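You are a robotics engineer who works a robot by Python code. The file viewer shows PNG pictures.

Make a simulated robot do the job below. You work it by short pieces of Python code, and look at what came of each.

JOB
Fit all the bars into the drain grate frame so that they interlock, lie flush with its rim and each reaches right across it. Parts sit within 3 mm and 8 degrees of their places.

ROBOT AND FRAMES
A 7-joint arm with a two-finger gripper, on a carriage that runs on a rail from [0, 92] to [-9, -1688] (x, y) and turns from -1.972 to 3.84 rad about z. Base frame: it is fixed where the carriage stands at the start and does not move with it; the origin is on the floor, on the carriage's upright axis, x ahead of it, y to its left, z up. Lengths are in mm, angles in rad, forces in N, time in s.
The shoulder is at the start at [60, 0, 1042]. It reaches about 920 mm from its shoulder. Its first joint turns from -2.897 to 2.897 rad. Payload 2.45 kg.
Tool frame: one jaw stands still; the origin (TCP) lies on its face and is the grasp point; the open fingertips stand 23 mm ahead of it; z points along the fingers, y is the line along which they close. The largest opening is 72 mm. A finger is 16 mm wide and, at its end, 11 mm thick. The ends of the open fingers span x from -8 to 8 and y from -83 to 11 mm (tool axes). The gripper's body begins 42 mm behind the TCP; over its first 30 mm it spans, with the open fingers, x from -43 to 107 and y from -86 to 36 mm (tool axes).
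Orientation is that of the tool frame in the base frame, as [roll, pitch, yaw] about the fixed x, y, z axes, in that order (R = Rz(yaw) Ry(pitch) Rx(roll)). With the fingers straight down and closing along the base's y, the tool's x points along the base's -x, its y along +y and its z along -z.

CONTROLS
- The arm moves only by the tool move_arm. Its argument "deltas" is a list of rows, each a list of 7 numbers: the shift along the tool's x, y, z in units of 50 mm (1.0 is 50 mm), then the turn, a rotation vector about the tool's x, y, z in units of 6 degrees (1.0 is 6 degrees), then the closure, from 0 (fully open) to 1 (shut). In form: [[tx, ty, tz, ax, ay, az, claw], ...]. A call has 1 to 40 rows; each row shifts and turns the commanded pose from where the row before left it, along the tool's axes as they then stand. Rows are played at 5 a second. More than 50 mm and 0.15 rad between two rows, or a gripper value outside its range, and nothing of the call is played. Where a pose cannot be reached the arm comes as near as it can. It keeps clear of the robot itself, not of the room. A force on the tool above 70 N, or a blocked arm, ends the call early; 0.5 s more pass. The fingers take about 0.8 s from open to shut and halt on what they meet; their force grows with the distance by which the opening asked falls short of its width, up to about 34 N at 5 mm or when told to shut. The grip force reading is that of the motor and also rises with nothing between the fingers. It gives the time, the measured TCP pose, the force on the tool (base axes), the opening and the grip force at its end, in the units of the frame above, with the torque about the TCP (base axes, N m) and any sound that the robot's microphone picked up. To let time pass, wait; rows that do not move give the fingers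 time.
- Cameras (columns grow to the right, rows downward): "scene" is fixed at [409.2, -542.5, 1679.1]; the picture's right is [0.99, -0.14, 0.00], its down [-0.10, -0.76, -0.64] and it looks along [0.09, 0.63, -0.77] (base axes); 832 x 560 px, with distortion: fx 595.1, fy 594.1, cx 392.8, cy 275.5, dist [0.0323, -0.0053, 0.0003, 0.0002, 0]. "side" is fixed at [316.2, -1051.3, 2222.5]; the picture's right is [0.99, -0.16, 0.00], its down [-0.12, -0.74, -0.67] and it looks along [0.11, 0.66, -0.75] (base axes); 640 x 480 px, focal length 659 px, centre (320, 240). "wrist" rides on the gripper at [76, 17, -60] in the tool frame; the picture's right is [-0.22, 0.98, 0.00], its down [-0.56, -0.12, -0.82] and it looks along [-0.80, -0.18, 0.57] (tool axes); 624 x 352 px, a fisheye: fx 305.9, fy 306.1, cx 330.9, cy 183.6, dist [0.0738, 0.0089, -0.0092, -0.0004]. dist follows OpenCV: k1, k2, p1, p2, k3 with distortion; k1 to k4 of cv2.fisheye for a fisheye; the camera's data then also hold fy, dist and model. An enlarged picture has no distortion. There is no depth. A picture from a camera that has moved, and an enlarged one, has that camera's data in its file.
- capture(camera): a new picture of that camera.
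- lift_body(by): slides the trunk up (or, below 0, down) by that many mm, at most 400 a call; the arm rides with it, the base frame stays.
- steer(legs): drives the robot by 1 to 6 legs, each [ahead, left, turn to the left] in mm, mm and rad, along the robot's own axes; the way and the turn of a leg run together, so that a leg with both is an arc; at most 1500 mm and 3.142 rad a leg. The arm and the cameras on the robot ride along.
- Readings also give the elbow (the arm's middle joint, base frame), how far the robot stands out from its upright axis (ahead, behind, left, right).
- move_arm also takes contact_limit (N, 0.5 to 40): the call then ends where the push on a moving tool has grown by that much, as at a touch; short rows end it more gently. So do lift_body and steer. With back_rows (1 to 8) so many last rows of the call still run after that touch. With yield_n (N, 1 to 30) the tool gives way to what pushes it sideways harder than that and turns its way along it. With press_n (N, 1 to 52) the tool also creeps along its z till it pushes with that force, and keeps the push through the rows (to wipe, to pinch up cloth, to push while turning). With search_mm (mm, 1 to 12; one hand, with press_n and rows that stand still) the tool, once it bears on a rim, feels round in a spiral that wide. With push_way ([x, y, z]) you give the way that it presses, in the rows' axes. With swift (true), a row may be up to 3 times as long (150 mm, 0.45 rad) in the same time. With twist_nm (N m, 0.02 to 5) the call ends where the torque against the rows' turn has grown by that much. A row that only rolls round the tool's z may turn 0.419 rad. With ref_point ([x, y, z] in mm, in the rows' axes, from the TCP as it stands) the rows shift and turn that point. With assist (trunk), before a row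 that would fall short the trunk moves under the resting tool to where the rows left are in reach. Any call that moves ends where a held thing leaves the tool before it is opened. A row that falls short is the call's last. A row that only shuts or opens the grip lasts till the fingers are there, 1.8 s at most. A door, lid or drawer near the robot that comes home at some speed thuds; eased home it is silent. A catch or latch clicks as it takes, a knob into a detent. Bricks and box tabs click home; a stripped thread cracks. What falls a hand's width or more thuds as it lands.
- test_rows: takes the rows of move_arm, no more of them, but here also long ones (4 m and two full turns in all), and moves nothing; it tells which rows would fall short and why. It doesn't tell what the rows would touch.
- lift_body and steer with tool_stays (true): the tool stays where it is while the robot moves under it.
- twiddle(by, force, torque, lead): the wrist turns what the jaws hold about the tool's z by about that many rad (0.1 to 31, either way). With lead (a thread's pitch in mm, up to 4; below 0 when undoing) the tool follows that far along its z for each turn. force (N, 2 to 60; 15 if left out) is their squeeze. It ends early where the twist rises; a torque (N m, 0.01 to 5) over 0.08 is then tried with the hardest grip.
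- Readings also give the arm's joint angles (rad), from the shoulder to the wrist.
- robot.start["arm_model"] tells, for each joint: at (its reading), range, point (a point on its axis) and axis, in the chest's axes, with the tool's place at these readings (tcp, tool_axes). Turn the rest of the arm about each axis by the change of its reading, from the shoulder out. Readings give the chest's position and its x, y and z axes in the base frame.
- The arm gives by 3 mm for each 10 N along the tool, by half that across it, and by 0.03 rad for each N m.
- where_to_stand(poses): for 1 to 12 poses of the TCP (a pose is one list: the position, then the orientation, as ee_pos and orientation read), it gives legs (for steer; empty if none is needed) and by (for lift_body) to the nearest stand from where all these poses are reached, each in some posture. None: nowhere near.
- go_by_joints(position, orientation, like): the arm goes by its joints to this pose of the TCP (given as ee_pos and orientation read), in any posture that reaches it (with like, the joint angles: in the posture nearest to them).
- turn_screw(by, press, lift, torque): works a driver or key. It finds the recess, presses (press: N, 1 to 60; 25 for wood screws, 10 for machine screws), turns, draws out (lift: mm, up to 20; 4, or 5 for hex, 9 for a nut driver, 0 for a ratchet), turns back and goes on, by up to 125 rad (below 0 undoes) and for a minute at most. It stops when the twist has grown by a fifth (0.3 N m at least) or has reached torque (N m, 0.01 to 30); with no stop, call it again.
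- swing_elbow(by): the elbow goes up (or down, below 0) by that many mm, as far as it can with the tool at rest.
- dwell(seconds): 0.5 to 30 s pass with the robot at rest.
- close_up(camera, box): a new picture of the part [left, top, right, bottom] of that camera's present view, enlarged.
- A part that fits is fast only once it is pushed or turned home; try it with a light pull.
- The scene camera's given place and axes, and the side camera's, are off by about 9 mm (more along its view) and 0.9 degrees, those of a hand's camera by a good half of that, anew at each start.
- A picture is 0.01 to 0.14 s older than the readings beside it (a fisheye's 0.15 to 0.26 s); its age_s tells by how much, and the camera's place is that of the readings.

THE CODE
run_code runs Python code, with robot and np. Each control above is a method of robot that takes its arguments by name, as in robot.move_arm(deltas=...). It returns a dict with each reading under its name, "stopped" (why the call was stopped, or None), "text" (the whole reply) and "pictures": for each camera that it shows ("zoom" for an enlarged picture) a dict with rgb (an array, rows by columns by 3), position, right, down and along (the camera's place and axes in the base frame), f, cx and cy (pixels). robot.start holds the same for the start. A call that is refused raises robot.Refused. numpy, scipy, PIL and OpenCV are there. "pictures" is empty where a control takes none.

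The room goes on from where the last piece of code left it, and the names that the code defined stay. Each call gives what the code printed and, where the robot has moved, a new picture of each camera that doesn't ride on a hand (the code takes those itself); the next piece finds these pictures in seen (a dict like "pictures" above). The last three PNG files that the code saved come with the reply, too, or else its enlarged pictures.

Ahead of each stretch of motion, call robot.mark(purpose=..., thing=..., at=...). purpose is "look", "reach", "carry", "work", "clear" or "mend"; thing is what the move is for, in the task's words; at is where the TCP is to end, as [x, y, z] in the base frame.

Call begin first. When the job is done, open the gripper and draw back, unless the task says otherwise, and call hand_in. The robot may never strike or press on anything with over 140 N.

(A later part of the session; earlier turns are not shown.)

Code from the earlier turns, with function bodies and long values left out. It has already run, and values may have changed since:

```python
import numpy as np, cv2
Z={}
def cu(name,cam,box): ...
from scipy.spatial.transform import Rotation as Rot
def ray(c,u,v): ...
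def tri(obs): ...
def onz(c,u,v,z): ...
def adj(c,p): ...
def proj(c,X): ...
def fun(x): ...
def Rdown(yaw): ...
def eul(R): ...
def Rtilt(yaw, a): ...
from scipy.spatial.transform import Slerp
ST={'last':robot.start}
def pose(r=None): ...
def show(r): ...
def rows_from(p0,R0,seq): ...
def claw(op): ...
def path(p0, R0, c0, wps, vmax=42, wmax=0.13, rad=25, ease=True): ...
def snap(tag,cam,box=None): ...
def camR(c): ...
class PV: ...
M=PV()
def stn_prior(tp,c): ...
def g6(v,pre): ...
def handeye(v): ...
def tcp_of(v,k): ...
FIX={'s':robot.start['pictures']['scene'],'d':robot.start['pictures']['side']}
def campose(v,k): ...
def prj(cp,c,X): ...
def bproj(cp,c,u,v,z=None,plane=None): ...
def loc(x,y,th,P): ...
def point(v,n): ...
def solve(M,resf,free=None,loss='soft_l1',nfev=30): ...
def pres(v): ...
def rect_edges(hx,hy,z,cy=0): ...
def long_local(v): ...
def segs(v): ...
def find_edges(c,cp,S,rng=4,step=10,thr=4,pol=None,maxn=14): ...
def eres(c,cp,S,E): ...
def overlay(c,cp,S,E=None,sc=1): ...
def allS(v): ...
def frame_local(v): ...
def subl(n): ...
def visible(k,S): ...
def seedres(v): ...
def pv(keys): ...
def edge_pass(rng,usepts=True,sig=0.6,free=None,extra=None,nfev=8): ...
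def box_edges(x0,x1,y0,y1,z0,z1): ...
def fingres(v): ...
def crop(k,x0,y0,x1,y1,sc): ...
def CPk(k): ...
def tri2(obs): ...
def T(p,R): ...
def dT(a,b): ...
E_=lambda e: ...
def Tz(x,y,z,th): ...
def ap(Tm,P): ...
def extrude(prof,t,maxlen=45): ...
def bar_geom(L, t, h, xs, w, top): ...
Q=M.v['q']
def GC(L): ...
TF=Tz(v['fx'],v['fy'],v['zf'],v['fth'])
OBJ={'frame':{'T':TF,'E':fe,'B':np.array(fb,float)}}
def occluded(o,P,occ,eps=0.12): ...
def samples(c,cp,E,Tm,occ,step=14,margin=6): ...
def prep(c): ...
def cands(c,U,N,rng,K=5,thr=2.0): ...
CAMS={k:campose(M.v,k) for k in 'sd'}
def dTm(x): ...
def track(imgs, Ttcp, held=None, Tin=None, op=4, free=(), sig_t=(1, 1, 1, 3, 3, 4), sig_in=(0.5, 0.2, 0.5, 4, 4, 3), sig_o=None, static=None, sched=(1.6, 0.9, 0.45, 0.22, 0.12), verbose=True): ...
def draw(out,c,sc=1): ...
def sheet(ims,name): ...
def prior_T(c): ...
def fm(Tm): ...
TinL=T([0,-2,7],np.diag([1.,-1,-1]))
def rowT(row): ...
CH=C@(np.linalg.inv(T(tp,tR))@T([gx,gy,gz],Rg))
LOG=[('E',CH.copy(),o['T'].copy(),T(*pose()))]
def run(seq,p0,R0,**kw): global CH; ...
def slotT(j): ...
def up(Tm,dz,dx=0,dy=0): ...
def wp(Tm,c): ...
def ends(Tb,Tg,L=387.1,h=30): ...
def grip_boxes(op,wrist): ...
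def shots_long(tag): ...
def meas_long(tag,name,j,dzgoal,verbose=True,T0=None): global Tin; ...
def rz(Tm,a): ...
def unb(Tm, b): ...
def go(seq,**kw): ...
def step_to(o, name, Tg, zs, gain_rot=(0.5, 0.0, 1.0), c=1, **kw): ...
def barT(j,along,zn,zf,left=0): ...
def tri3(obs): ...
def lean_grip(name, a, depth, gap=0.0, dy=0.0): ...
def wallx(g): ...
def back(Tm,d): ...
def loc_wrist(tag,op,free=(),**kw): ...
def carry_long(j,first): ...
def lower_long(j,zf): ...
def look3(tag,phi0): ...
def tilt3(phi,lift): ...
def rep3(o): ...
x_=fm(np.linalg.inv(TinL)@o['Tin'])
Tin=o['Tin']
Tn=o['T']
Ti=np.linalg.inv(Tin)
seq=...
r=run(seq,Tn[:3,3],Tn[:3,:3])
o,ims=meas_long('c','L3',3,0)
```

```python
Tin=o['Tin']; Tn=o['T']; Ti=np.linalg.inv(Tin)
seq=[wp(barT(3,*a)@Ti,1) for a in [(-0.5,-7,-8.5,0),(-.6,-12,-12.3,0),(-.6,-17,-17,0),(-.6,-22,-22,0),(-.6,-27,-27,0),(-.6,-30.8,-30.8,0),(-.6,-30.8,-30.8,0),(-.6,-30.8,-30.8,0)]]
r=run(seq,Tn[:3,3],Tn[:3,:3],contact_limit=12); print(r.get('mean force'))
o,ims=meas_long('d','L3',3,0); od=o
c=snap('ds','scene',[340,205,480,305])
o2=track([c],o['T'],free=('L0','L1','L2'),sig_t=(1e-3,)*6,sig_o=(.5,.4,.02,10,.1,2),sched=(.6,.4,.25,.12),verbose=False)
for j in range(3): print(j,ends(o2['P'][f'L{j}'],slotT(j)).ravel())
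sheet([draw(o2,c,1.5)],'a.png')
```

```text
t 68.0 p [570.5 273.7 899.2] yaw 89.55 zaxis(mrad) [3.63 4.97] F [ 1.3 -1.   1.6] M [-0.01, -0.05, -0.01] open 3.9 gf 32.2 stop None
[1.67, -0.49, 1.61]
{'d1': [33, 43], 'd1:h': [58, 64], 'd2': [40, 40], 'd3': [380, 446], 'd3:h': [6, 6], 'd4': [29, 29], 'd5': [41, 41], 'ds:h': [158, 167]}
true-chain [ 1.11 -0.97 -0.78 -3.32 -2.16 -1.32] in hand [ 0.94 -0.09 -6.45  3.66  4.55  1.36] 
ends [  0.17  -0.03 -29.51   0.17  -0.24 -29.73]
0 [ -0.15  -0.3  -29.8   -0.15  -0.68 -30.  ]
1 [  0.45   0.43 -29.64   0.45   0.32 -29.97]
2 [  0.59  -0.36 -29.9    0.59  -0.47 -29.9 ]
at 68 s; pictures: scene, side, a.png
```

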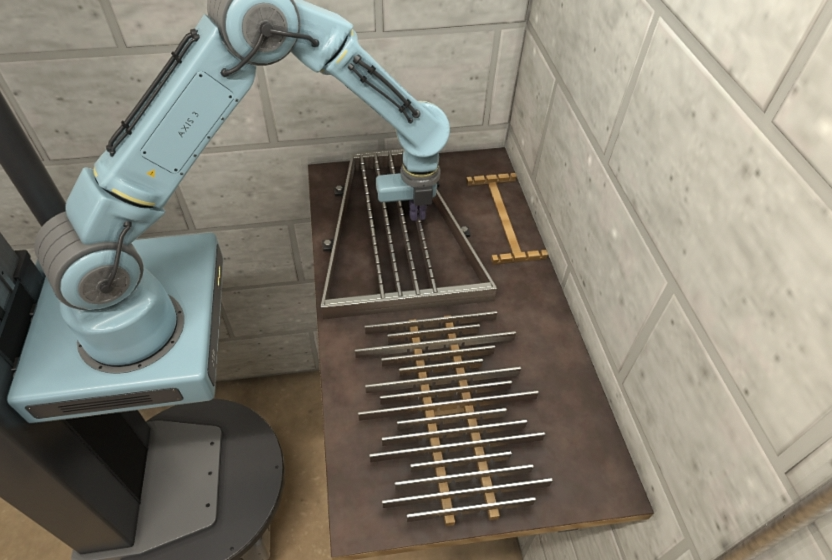

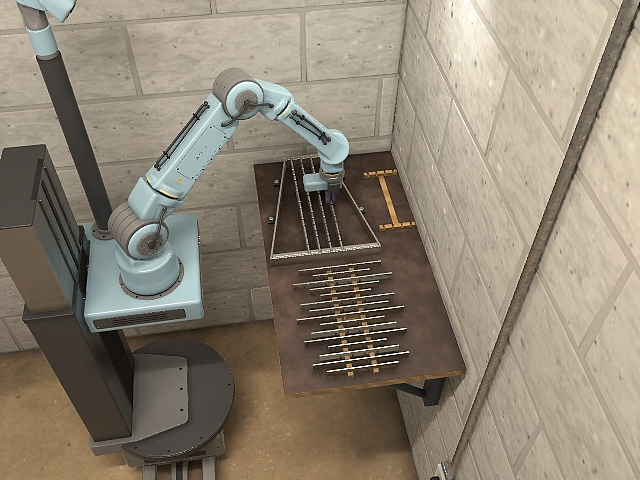

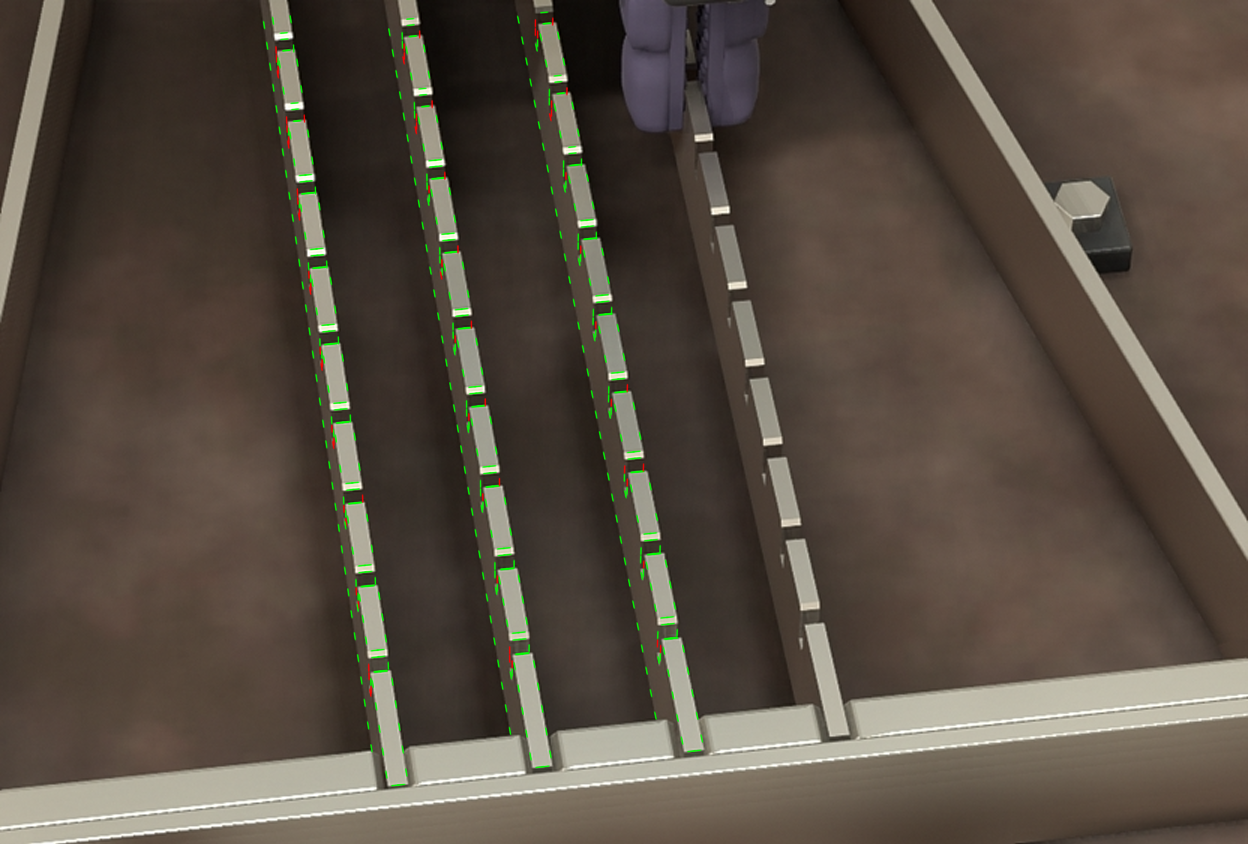

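```python
for j in range(3): OBJ[f'L{j}']['T']=o2['P'][f'L{j}'].copy()
OBJ['L3']['T']=od['P']['L3'].copy()
DEP=12.0; TinC=T([0,-1.5,23-DEP],np.diag([-1.,1,-1])); OP=9.0
def crossT(k,dx=0.1,dy=0.3): return TF@Tz(dx,(k-7)*Q+dy,0.2,0)
robot.mark(purpose='clear',thing='last long bar',at=list(up(od['T'],24,dx=3)[:3,3]))
C0=CH.copy()
seq=[wp(C0,claw(OP)),wp(up(C0,2,dx=2),claw(OP)),wp(up(C0,11,dx=2.5),claw(OP)),wp(up(C0,26,dx=2.5,dy=-3),claw(OP))]
r=go(seq)
name='C4'; G=OBJ[name]['T']@np.linalg.inv(TinC)
bC=np.array([0.8,-1,-1.6,0,1,-3]); g=unb(G,bC)
robot.mark(purpose='reach',thing='shortest cross bar',at=list(G[:3,3]))
def blend(a,b,f,dz=0):
    return T(a[:3,3]*(1-f)+b[:3,3]*f+[0,0,dz],Slerp([0,1],Rot.from_matrix([a[:3,:3],b[:3,:3]]))(f).as_matrix())
seq=path(*seq[-1],[wp(blend(CH,up(g,45),0.25,12),claw(OP)),wp(blend(CH,up(g,45),0.9,6),claw(OP)),wp(up(g,36,dy=5),claw(OP))],vmax=40,wmax=0.14)
seq+=[wp(up(g,22,dy=2.5),claw(OP))]*3
print(robot.test_rows(deltas=rows_from(CH[:3,3],CH[:3,:3],seq))['text'])
r=go(seq)
o,ims=loc_wrist('e',OP); print('true-target',dT(o['T'],up(G,22,dy=2.5)))
sheet([draw(o,ims[k]) for k in (2,0,1)],'a.png')
```

```text
t 69.7 p [572.8 272.9 922.9] yaw 89.61 zaxis(mrad) [-0.55  6.  ] F [ 0.2 -0.2 -0.7] M [0.02, 0.01, -0.04] open 8.2 gf 0.1 stop None
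every row is in reach
t 73.0 p [550.6 -49.8 904.9] yaw 179.91 zaxis(mrad) [-0.99  6.59] F [-0.5  0.3 -0.2] M [0.02, -0.01, -0.01] open 8.2 gf 0.0 stop None
{'e1': [116, 141], 'e2': [308, 348], 'e3': [580, 633]} true-chain [-0.04  0.33 -3.01  4.77  5.03  2.93]
true-target [-0.84  1.33 -1.41  4.78  4.03  5.93]
at 73 s; pictures: scene, side, a.png
```

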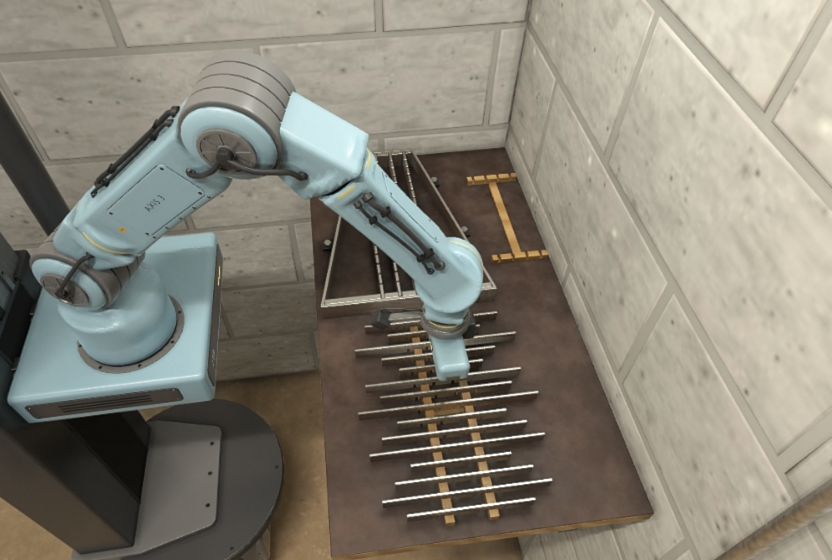

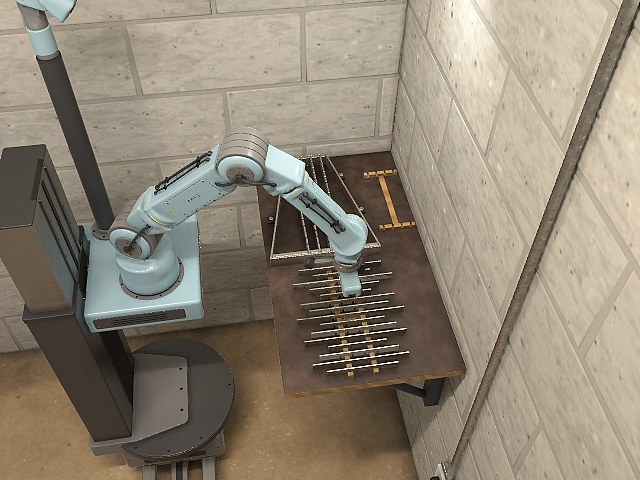

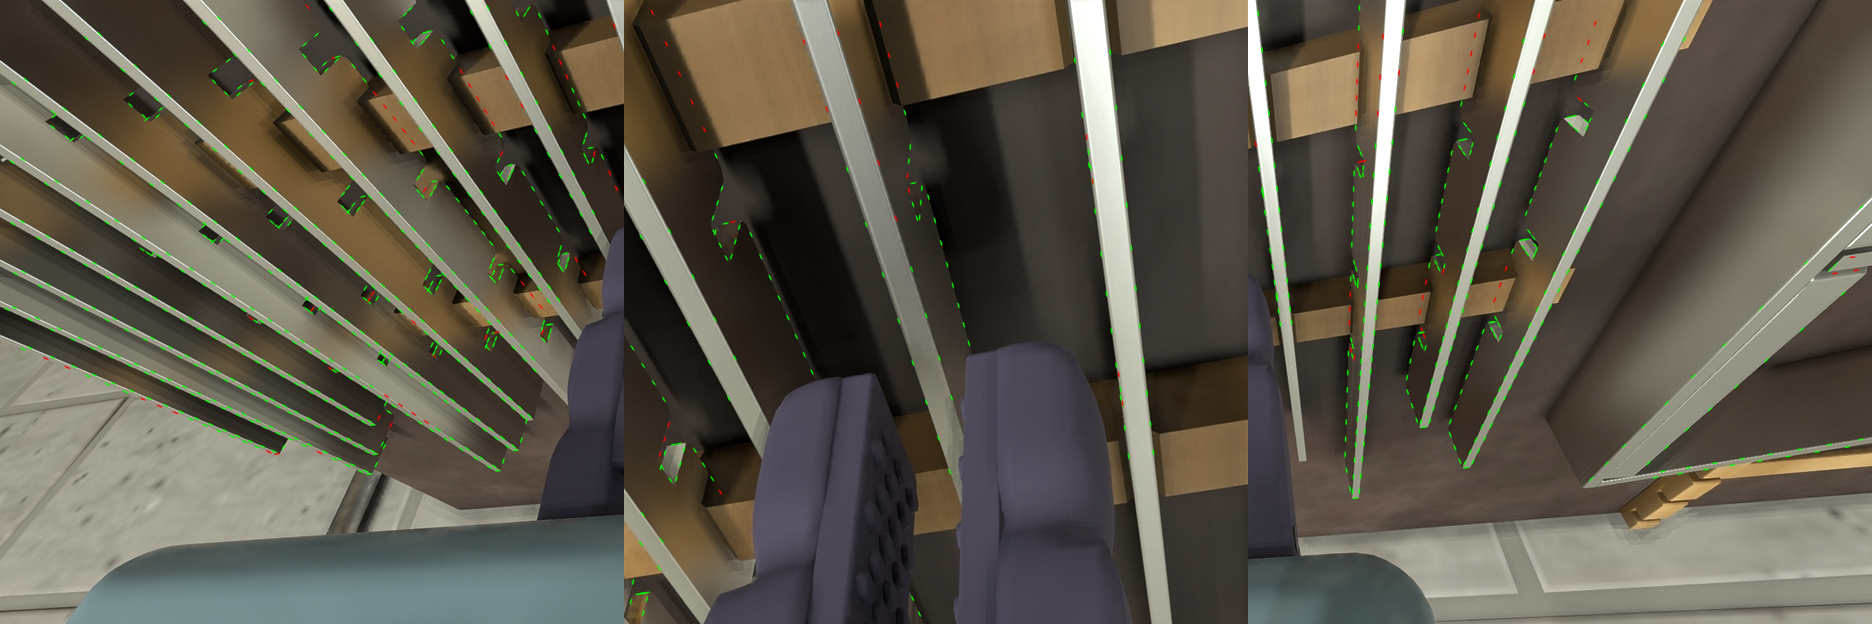

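```python
Tn=o['T']; Gg=G.copy(); Gg[:3,:3]=Rot.from_rotvec([0.002,0.002,0.003]).as_matrix()@G[:3,:3]
seq=[wp(up(Gg,14,dy=2.6),claw(OP)),wp(up(Gg,5,dy=2.6),claw(OP)),wp(up(Gg,0.5,dy=1.8),claw(OP)),wp(up(Gg,0,dy=0.1),1),wp(up(Gg,0,dy=0.1),1)]
r=run(seq,Tn[:3,3],Tn[:3,:3])
for u,w in [(268,25),(248,195)]: print(bproj(CAMS['s'],Z['s_corner'],u,w,plane=(np.array([806,0,0]),np.array([1.,0,0]))))
print(tri3([(campose(M.v,'B'),Z['B4'],1240-624,264),(CAMS['s'],Z['s_far'],325,22)]))
print(tri3([(campose(M.v,'B'),Z['B3'],522,590),(CAMS['s'],Z['s_corner'],268,25)]))
print(r['stands out'],r['ee_pos'],r['joint angles'])
ims=[snap('f1','wrist',[230,0,400,170]),snap('f2','wrist',[350,0,624,280]),snap('f3','wrist',[20,40,270,290])]
o=track(ims,prior_T(ims[0]),held=name,Tin=TinC,op=3,sig_in=(1.5,.2,1,10,5,5),verbose=False); print(o['q'],'in hand',fm(np.linalg.inv(TinC)@o['Tin']),dT(o['T'],CH))
sheet([draw(o,ims[k]) for k in (2,0,1)],'a.png')
```

```text
t 74.1 p [550.9 -52.8 887.8] yaw 179.56 zaxis(mrad) [ 3.99 -1.62] F [0.2 1.5 1.4] M [0.04, -0.08, 0.06] open 2.9 gf 31.5 stop None
[806.   509.15 898.81]
[806.   501.21 839.27]
(array([533.45, 497.79, 895.51]), array([1.03, 1.03]))
(array([803.47, 502.74, 904.24]), array([0.53, 0.53]))
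[606.0, 228.0, 226.0, 1986.0] [550.9, -52.8, 887.8] [0.389, 0.737, 0.154, 1.824, -0.365, 0.688, -0.29]
{'f1': [105, 127], 'f1:h': [18, 31], 'f2': [338, 411], 'f3': [545, 611], 'f3:h': [0, 1]} in hand [-0.31  0.12 -1.59  1.98  0.59  5.67] [ 0.2   0.18 -1.16 -0.05  0.3  -2.38]
at 74 s; pictures: scene, side, a.png
```

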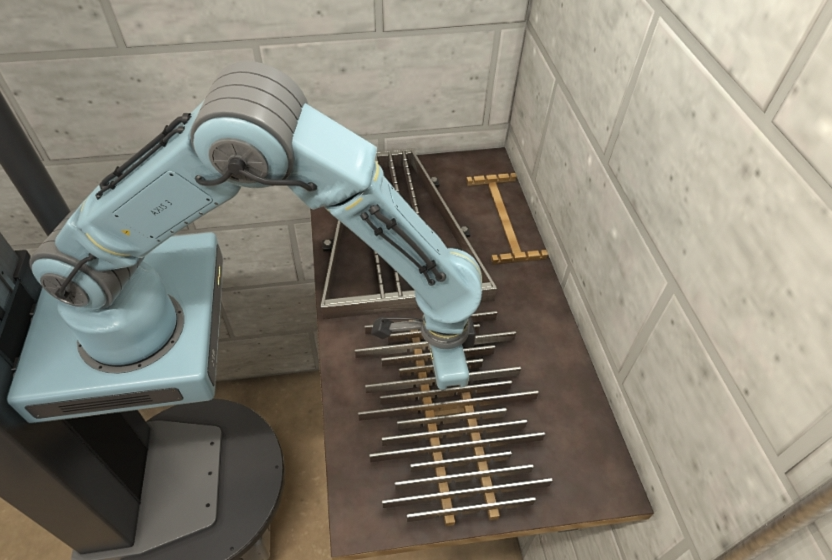

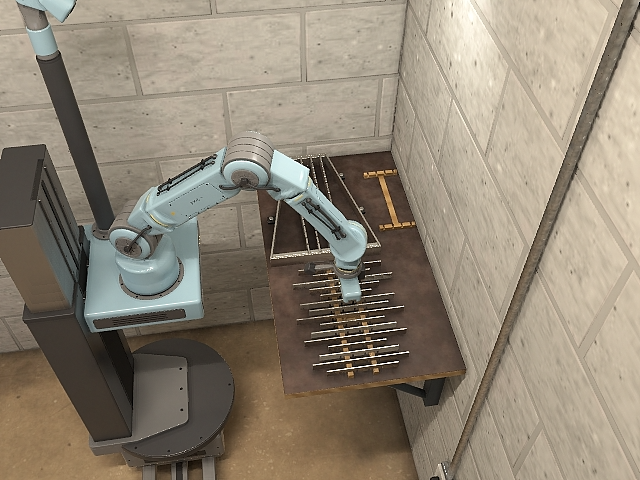

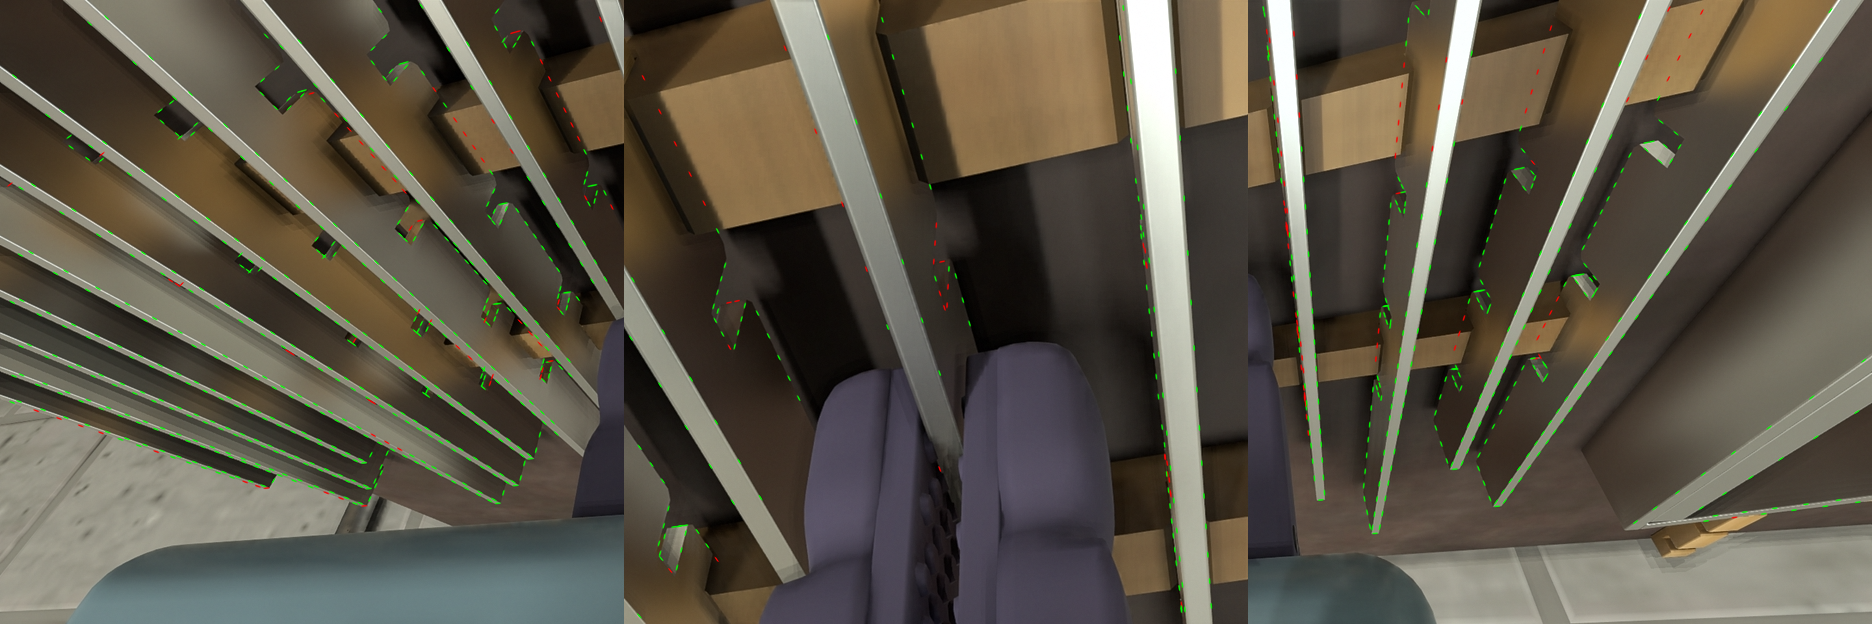

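```python
x_=fm(np.linalg.inv(TinC)@np.linalg.inv(o['T'])@OBJ[name]['T']); print(x_)
Tin=TinC@dTm(np.array([x_[0],0,x_[2],0,0,0]))
def leanx(Tm,a):
    piv=T([0,0,-10],np.eye(3)); return Tm@piv@dTm(np.array([0,0,0,a*1000,0,0]))@np.linalg.inv(piv)
k=14; Tg=leanx(crossT(k),np.radians(1.5))
bF=np.array([0.3,-0.5,-1.6,0,1,-2]); goal=Tg@np.linalg.inv(Tin); gc=unb(up(goal,24),bF)
robot.mark(purpose='carry',thing='shortest cross bar',at=list(goal[:3,3]))
def carry_cross(gc):
    C0=CH.copy(); zt=gc[2,3]+14
    seq=[wp(up(C0,4),1),wp(up(C0,14),1),wp(up(C0,30,dy=1),1)]
    a=up(C0,0,dy=14); a[2,3]=zt-2; b=up(gc,14,dy=-22)
    seq+=path(*seq[-1],[wp(a,1),wp(b,1),wp(up(gc,10,dy=-3),1)],vmax=42)
    seq+=[wp(up(gc,4.5),1),wp(gc,1),wp(gc,1),wp(gc,1)]
    return seq
seq=carry_cross(gc); print(len(seq),robot.test_rows(deltas=rows_from(CH[:3,3],CH[:3,:3],seq))['text'])
r=go(seq); print(r['stands out'],r['chest position'])
def shots_cross(tag):
    ims=[snap(tag+'1','wrist',[230,0,400,170]),snap(tag+'2','wrist',[350,0,624,280]),snap(tag+'3','wrist',[20,0,280,280])]
    Tb=prior_T(ims[0])@Tin; L=OBJ[name]['L']; u=prj(CAMS['s'],FIX['s'],ap(Tb,np.array([[-L/2-8,0,-10],[L/2+8,0,-10]])))
    w=max(140,u[1,0]-u[0,0]); cx,cy=u.mean(0); ims.append(snap(tag+'s','scene',[int(cx-w/2),int(cy-w*0.3),int(cx+w/2),int(cy+w*0.37)]))
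    return ims
def meas_cross(tag,k,sig_in=(.4,.1,.4,4,3,3),**kw):
    ims=shots_cross(tag)
    o=track(ims,prior_T(ims[0]),held=name,Tin=Tin,op=3,sig_in=sig_in,verbose=False,**kw)
    LOG.append((tag,CH.copy(),o['T'].copy(),T(*pose())))
    print(o['q']); print('true-chain',dT(o['T'],CH),'in hand',fm(np.linalg.inv(TinC)@o['Tin']),'\nends (x,y,bottom above rim)',ends(o['P'][name],crossT(k),OBJ[name]['L'],20).ravel())
    return o,ims
o,ims=meas_cross('g',k)
sheet([draw(o,ims[i]) for i in (2,0,1)],'a.png'); sheet([draw(o,ims[3],1.5)],'b.png')
```

```text
[-0.37  0.18 -1.87  2.81  2.74  2.31]
21 every row is in reach
t 78.4 p [525.3 437.7 919.7] yaw 179.85 zaxis(mrad) [ 6.07 26.57] F [-0.9  0.7 -0.6] M [-0.04, 0.01, 0.01] open 2.9 gf 31.6 stop None
[584.0, 228.0, 407.0, 1986.0] [0.1, 88.6, 1040.3]
{'g1': [147, 181], 'g1:h': [23, 32], 'g2': [64, 74], 'g3': [771, 952], 'g3:h': [5, 7], 'gs:h': [78, 84]}
true-chain [ 0.87  0.87 -2.9  -2.13 -3.69  0.3 ] in hand [-0.12  0.01 -2.93  5.26  1.58 -1.11] 
ends (x,y,bottom above rim) [0.94 1.62 1.45 0.94 1.78 1.86]
at 78 s; pictures: scene, side, a.png, b.png
```

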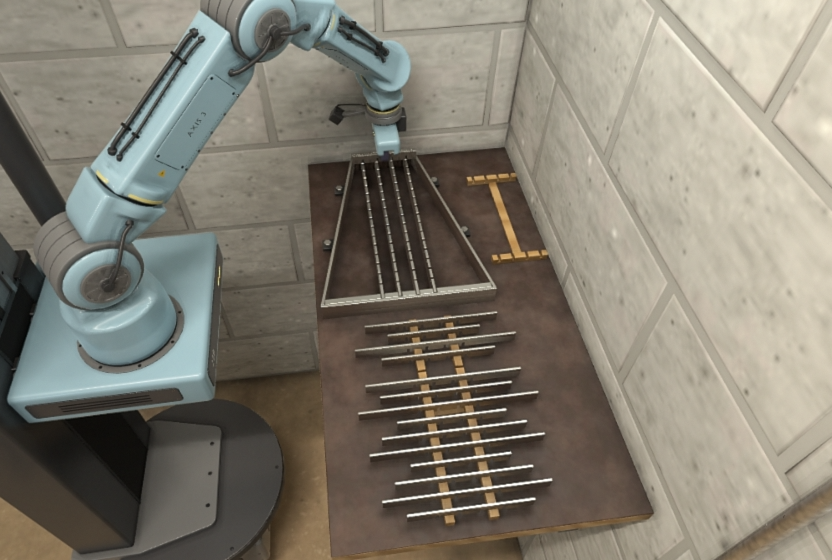

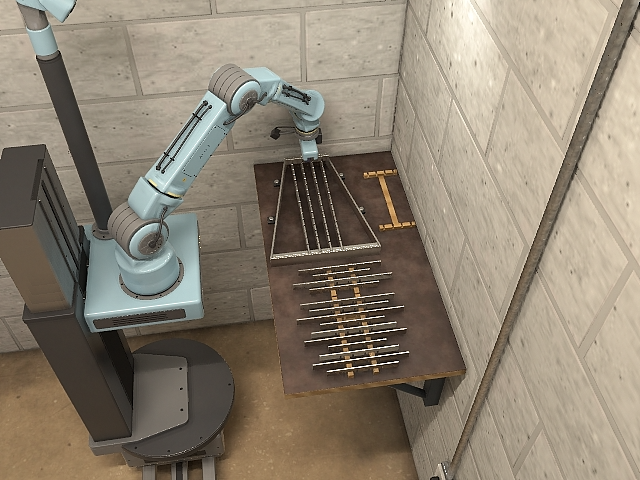

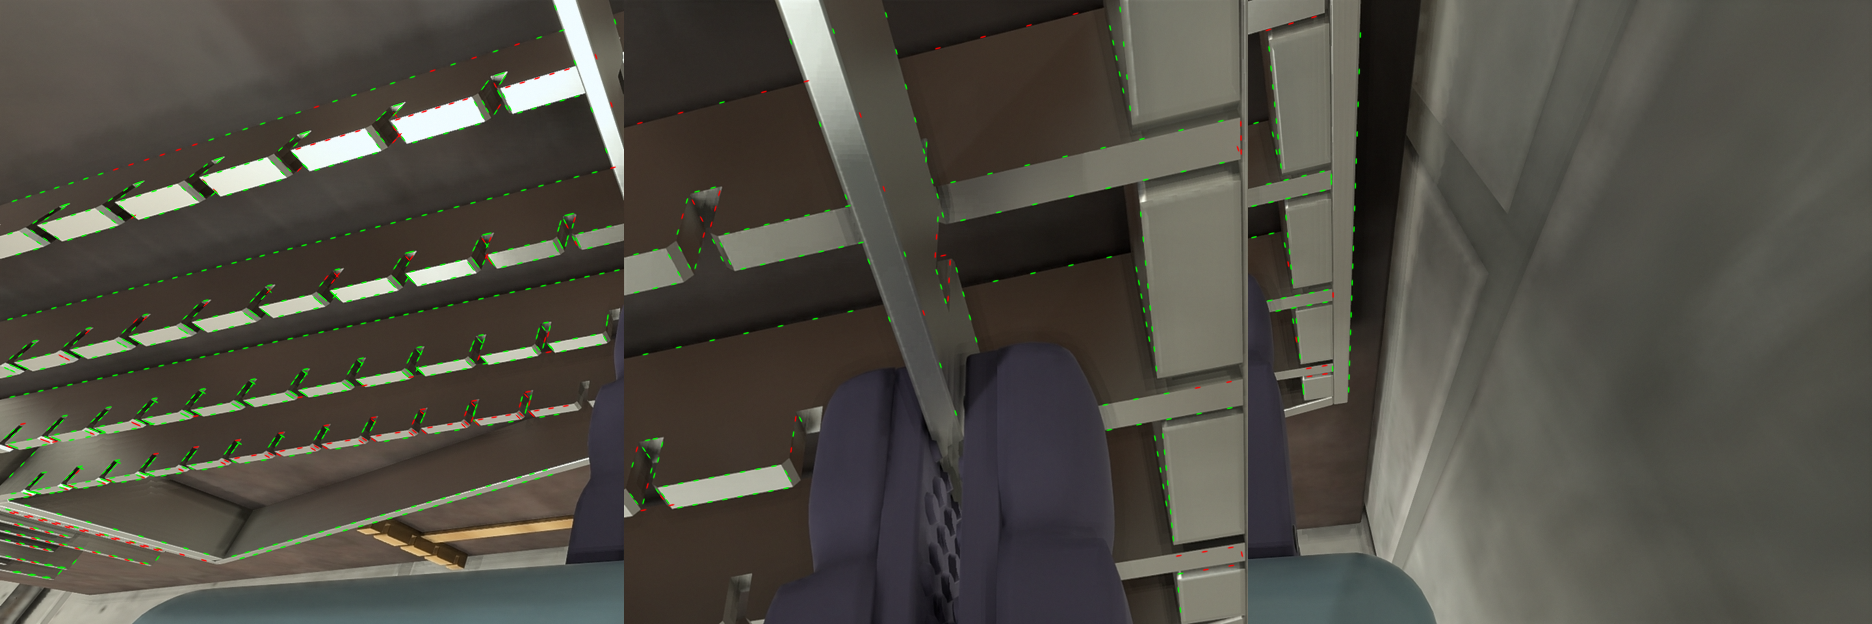

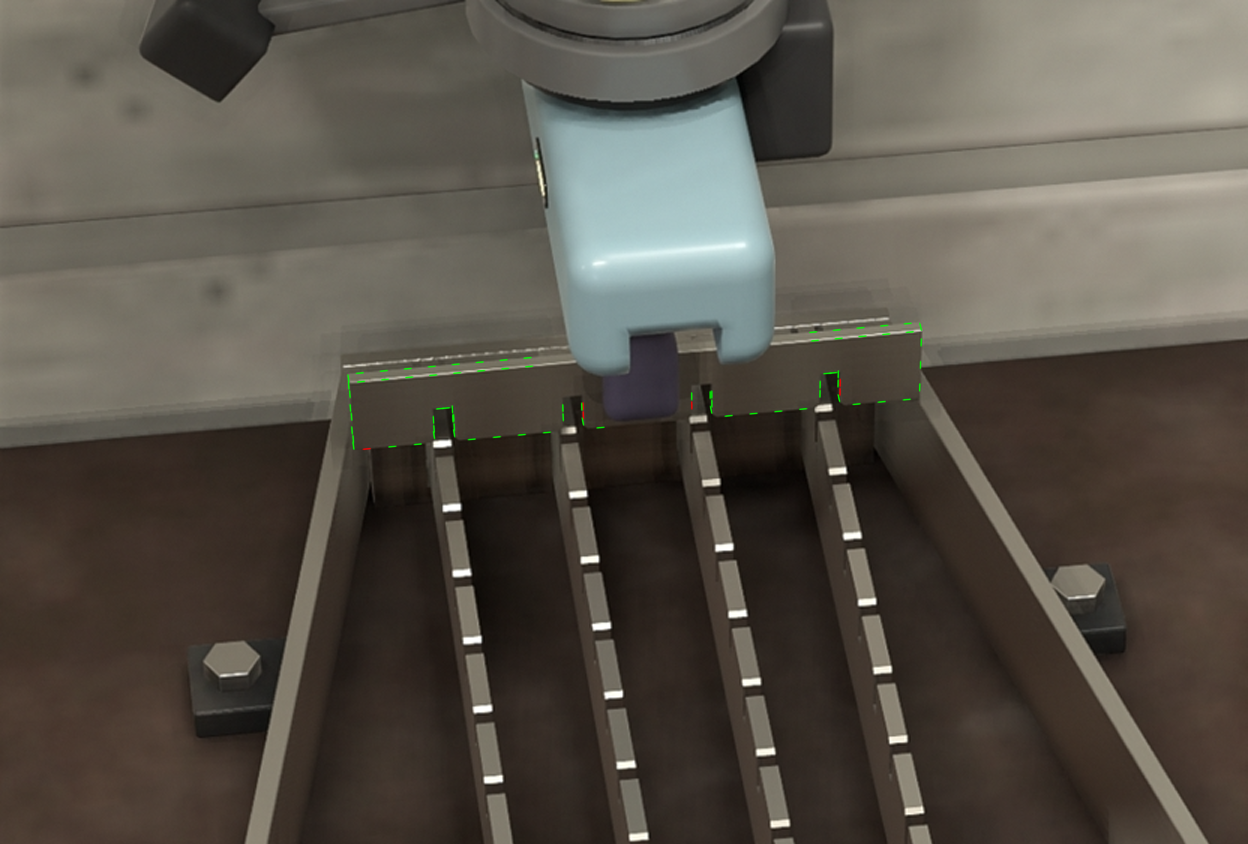

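```python
LOG.pop()
r=robot.dwell(seconds=0.5); ST['last']=r; show(r)
LB=('L0','L1','L2','L3')
ims=shots_cross('g'); ims.append(snap('gs2','scene',[340,205,480,305]))
o=track(ims,prior_T(ims[0]),held=name,Tin=Tin,op=3,sig_in=(.4,.1,.4,4,3,3),free=LB,sig_o=(.4,.4,.15,15,.5,1.5),verbose=False)
print(o['q']); print('true-chain',dT(o['T'],CH),'in hand',fm(np.linalg.inv(TinC)@o['Tin']),'\nends',ends(o['P'][name],crossT(k),OBJ[name]['L'],20).ravel())
for j in range(4): 
    b=np.linalg.inv(slotT(j))@o['P'][f'L{j}']; print(j,ap(b,np.array([[-193,0,0],[193,0,0.]])).ravel(),fm(b)[3:])
print(tri3([(o['cps']['wrist'],ims[1],260,212),(CAMS['s'],Z['s_far'],285,27)]),tri3([(o['cps']['wrist'],ims[1],240,272),(CAMS['s'],Z['s_far'],325,22)]))
sheet([draw(o,ims[i]) for i in (2,0,1)],'a.png')
```

```text
t 78.9 p [525.4 437.6 919.8] yaw 179.85 zaxis(mrad) [ 6.07 26.57] F [ 0.3  0.1 -0.9] M [0.02, -0.03, 0.0] open 2.9 gf 30.6 stop None
{'g1': [36, 38], 'g1:f': [130, 139], 'g1:h': [27, 32], 'g2': [40, 42], 'g2:f': [33, 33], 'g3': [122, 138], 'g3:f': [767, 807], 'g3:h': [5, 7], 'gs:f': [365, 453], 'gs:h': [75, 78], 'gs2:f': [698, 782]}
true-chain [ 1.05 -0.04 -3.32 -0.54 -3.6   0.44] in hand [-0.32  0.2  -1.95  4.02  0.52 -2.02] 
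ends [0.94 0.96 1.94 0.94 1.02 2.47]
0 [-193.28   -0.35    0.35  192.72   -0.53    0.22] [ 0.13  0.33 -0.45]
1 [-192.56    0.43    0.36  193.44    0.25    0.24] [ 0.14  0.31 -0.48]
2 [-192.57   -0.34    0.28  193.43   -0.47    0.3 ] [ 0.31 -0.05 -0.34]
3 [-192.52    0.41    0.32  193.48    0.05    0.24] [ 0.52  0.23 -0.94]
(array([519.23, 500.98, 893.43]), array([0.32, 0.32])) (array([533.61, 500.69, 894.03]), array([0.52, 0.52]))
at 79 s; pictures: scene, side, a.png
```

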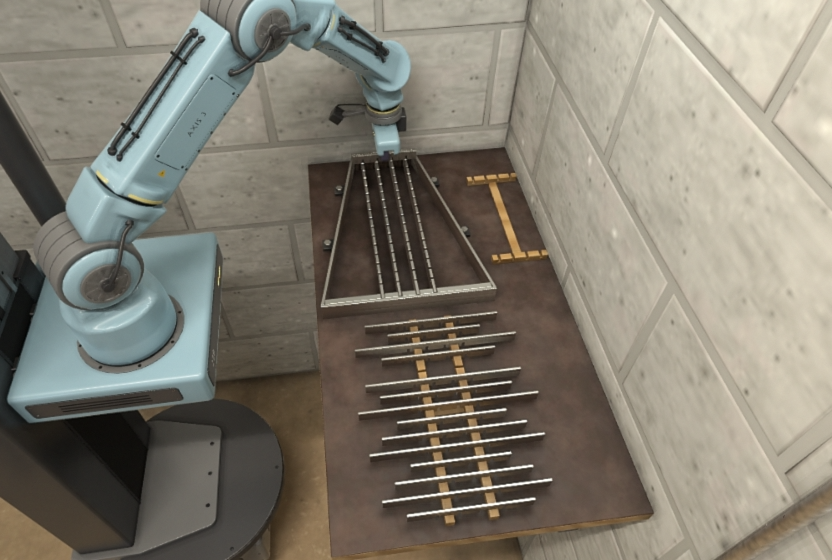

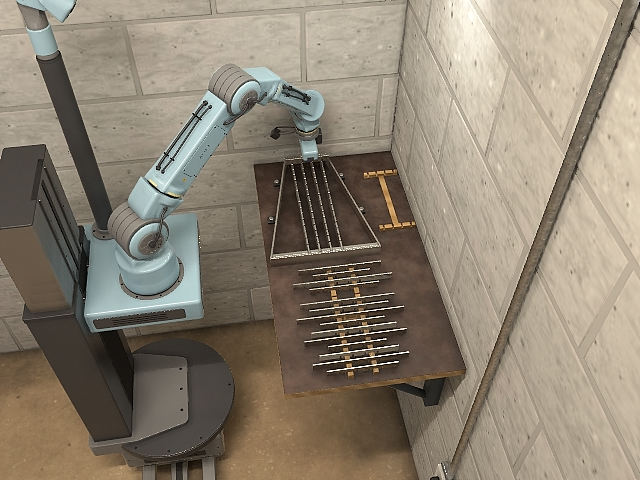

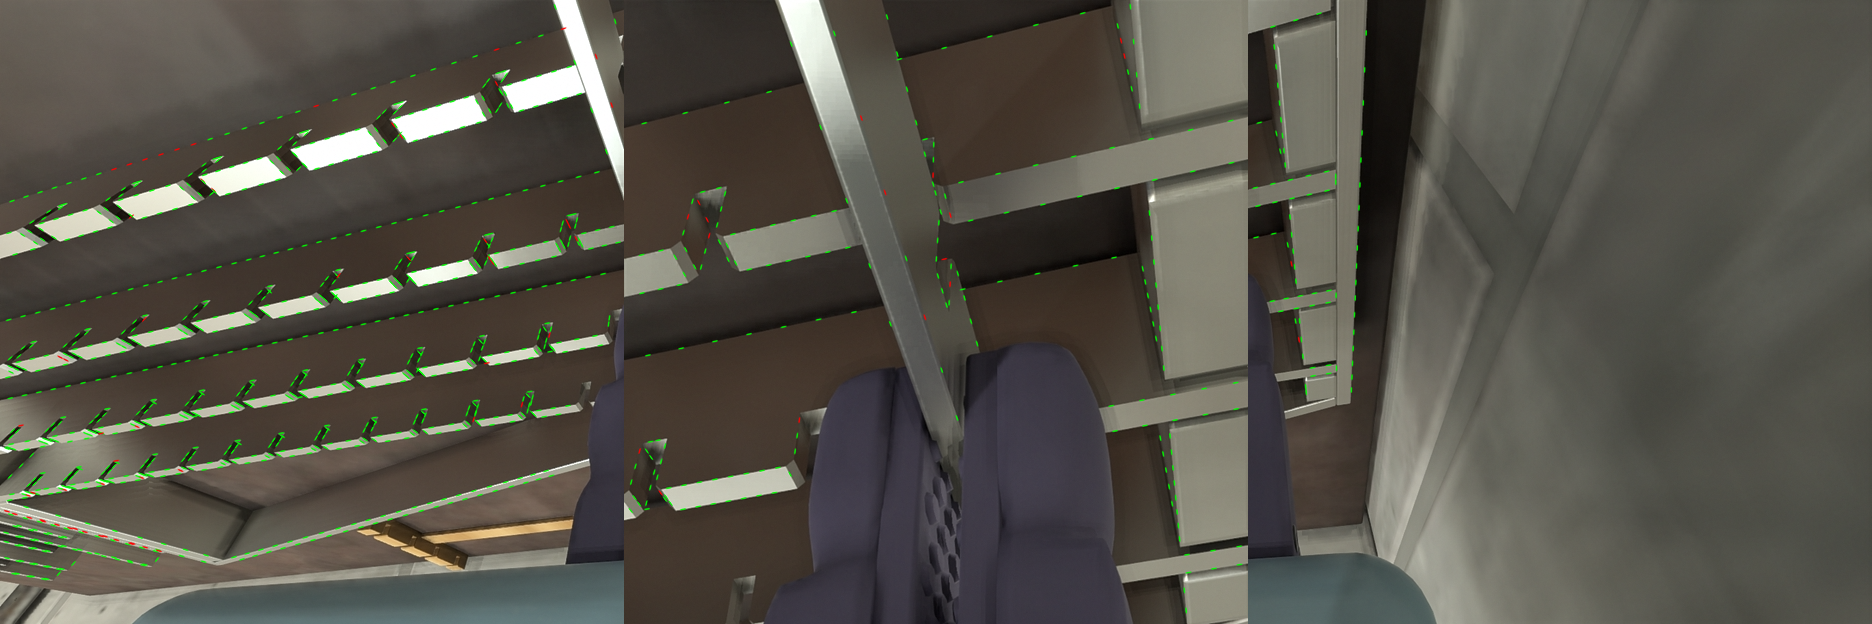

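```python
for n in LB: OBJ[n]['T']=o['P'][n].copy()
def cross_seq(o,k,zs,ref_z=-20,yawgain=0.7,dx=0.1,dy=0.2):
    # keep the hand's attitude (but for the turn); bring the bar's lower middle over its place
    Tn=o['T']; Tb=o['P'][name]; Tg=crossT(k,dx,dy); d=dT(Tg,Tb)[3:]*[0,0,yawgain]
    R=Rot.from_rotvec(d*1e-3).as_matrix()@Tn[:3,:3]; ref=np.array([0,0,float(ref_z)])
    g=T(ap(Tg,ref)-R@ap(o['Tin'],ref),R)
    return [wp(up(g,z),1) for z in zs]
Tin=o['Tin']
r=run(cross_seq(o,k,(21.5,20,17.5,15,15,15,15)),o['T'][:3,3],o['T'][:3,:3],contact_limit=12); print(r.get('mean force'))
o,ims=meas_cross('h',k)
sheet([draw(o,ims[3],1.5)],'b.png')
```

```text
t 80.5 p [523.3 436.5 914.4] yaw 179.85 zaxis(mrad) [ 6.07 26.57] F [-0.5  1.1 -1.2] M [-0.02, -0.03, -0.05] open 2.9 gf 31.0 stop None
[0.25, 0.34, -0.41]
{'h1': [159, 168], 'h1:h': [31, 33], 'h2': [84, 84], 'h3': [865, 916], 'h3:h': [5, 7], 'hs:h': [64, 74]}
true-chain [ 0.26 -0.27 -2.89 -0.05 -4.51  0.58] in hand [-0.21  0.2  -2.12  3.73  1.51 -1.32] 
ends (x,y,bottom above rim) [-0.7  -0.38 -4.99 -0.7  -0.26 -4.47]
at 81 s; pictures: scene, side, b.png
```

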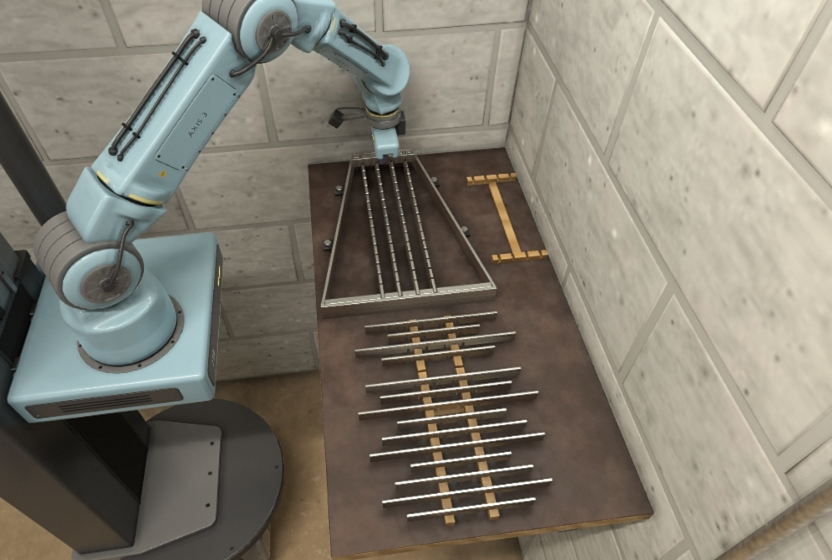

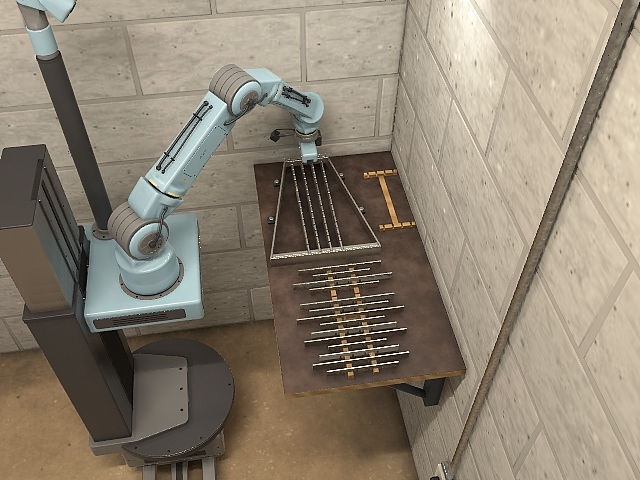

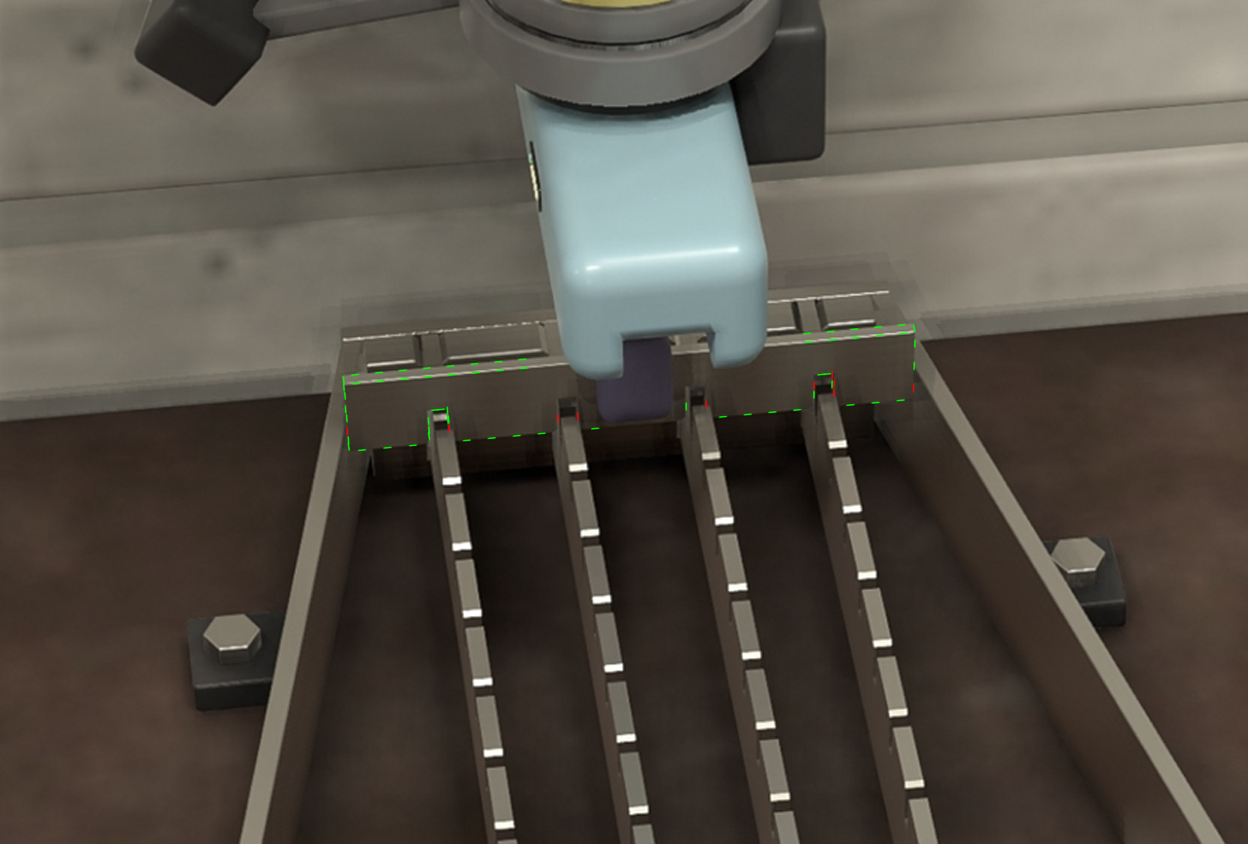

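```python
Tin=o['Tin']
r=run(cross_seq(o,k,(12,8,4,1,-1.2,-1.2,-1.2,-1.2),dx=-0.15,dy=0.15,ref_z=-15),o['T'][:3,3],o['T'][:3,:3],contact_limit=15); print(r.get('mean force'), r['text'][-200:])
o,ims=meas_cross('i',k)
sheet([draw(o,ims[3],1.5)],'b.png'); sheet([draw(o,ims[0])],'a.png')
```

```text
t 82.3 p [523.4 437.  897.9] yaw 179.85 zaxis(mrad) [ 6.07 26.57] F [-0.4 -0.6  0.2] M [0.0, 0.04, 0.02] open 2.9 gf 30.8 stop None
[0.2, 0.3, 0.1] ): [-524.0, 66.0]
robot x, y, heading: [2.7, 89.0, -0.002]
stands out: [584.0, 228.0, 407.0, 1986.0]
chest position: [0.1, 88.6, 1040.3]
chest axes: [[1.0, 0.0, 0.0], [0.0, 1.0, 0.0], [0.0, 0.0, 1.0]]
{'i1': [117, 132], 'i1:h': [20, 23], 'i2': [80, 87], 'i3': [760, 830], 'i3:h': [5, 7], 'is:h': [52, 58]}
true-chain [ 0.66  0.34 -1.75 -0.62 -1.96  1.7 ] in hand [-0.35  0.2  -2.    2.49  0.86 -0.95] 
ends (x,y,bottom above rim) [ -0.12   0.46 -20.08  -0.12   0.68 -19.8 ]
at 82 s; pictures: scene, side, b.png, a.png
```

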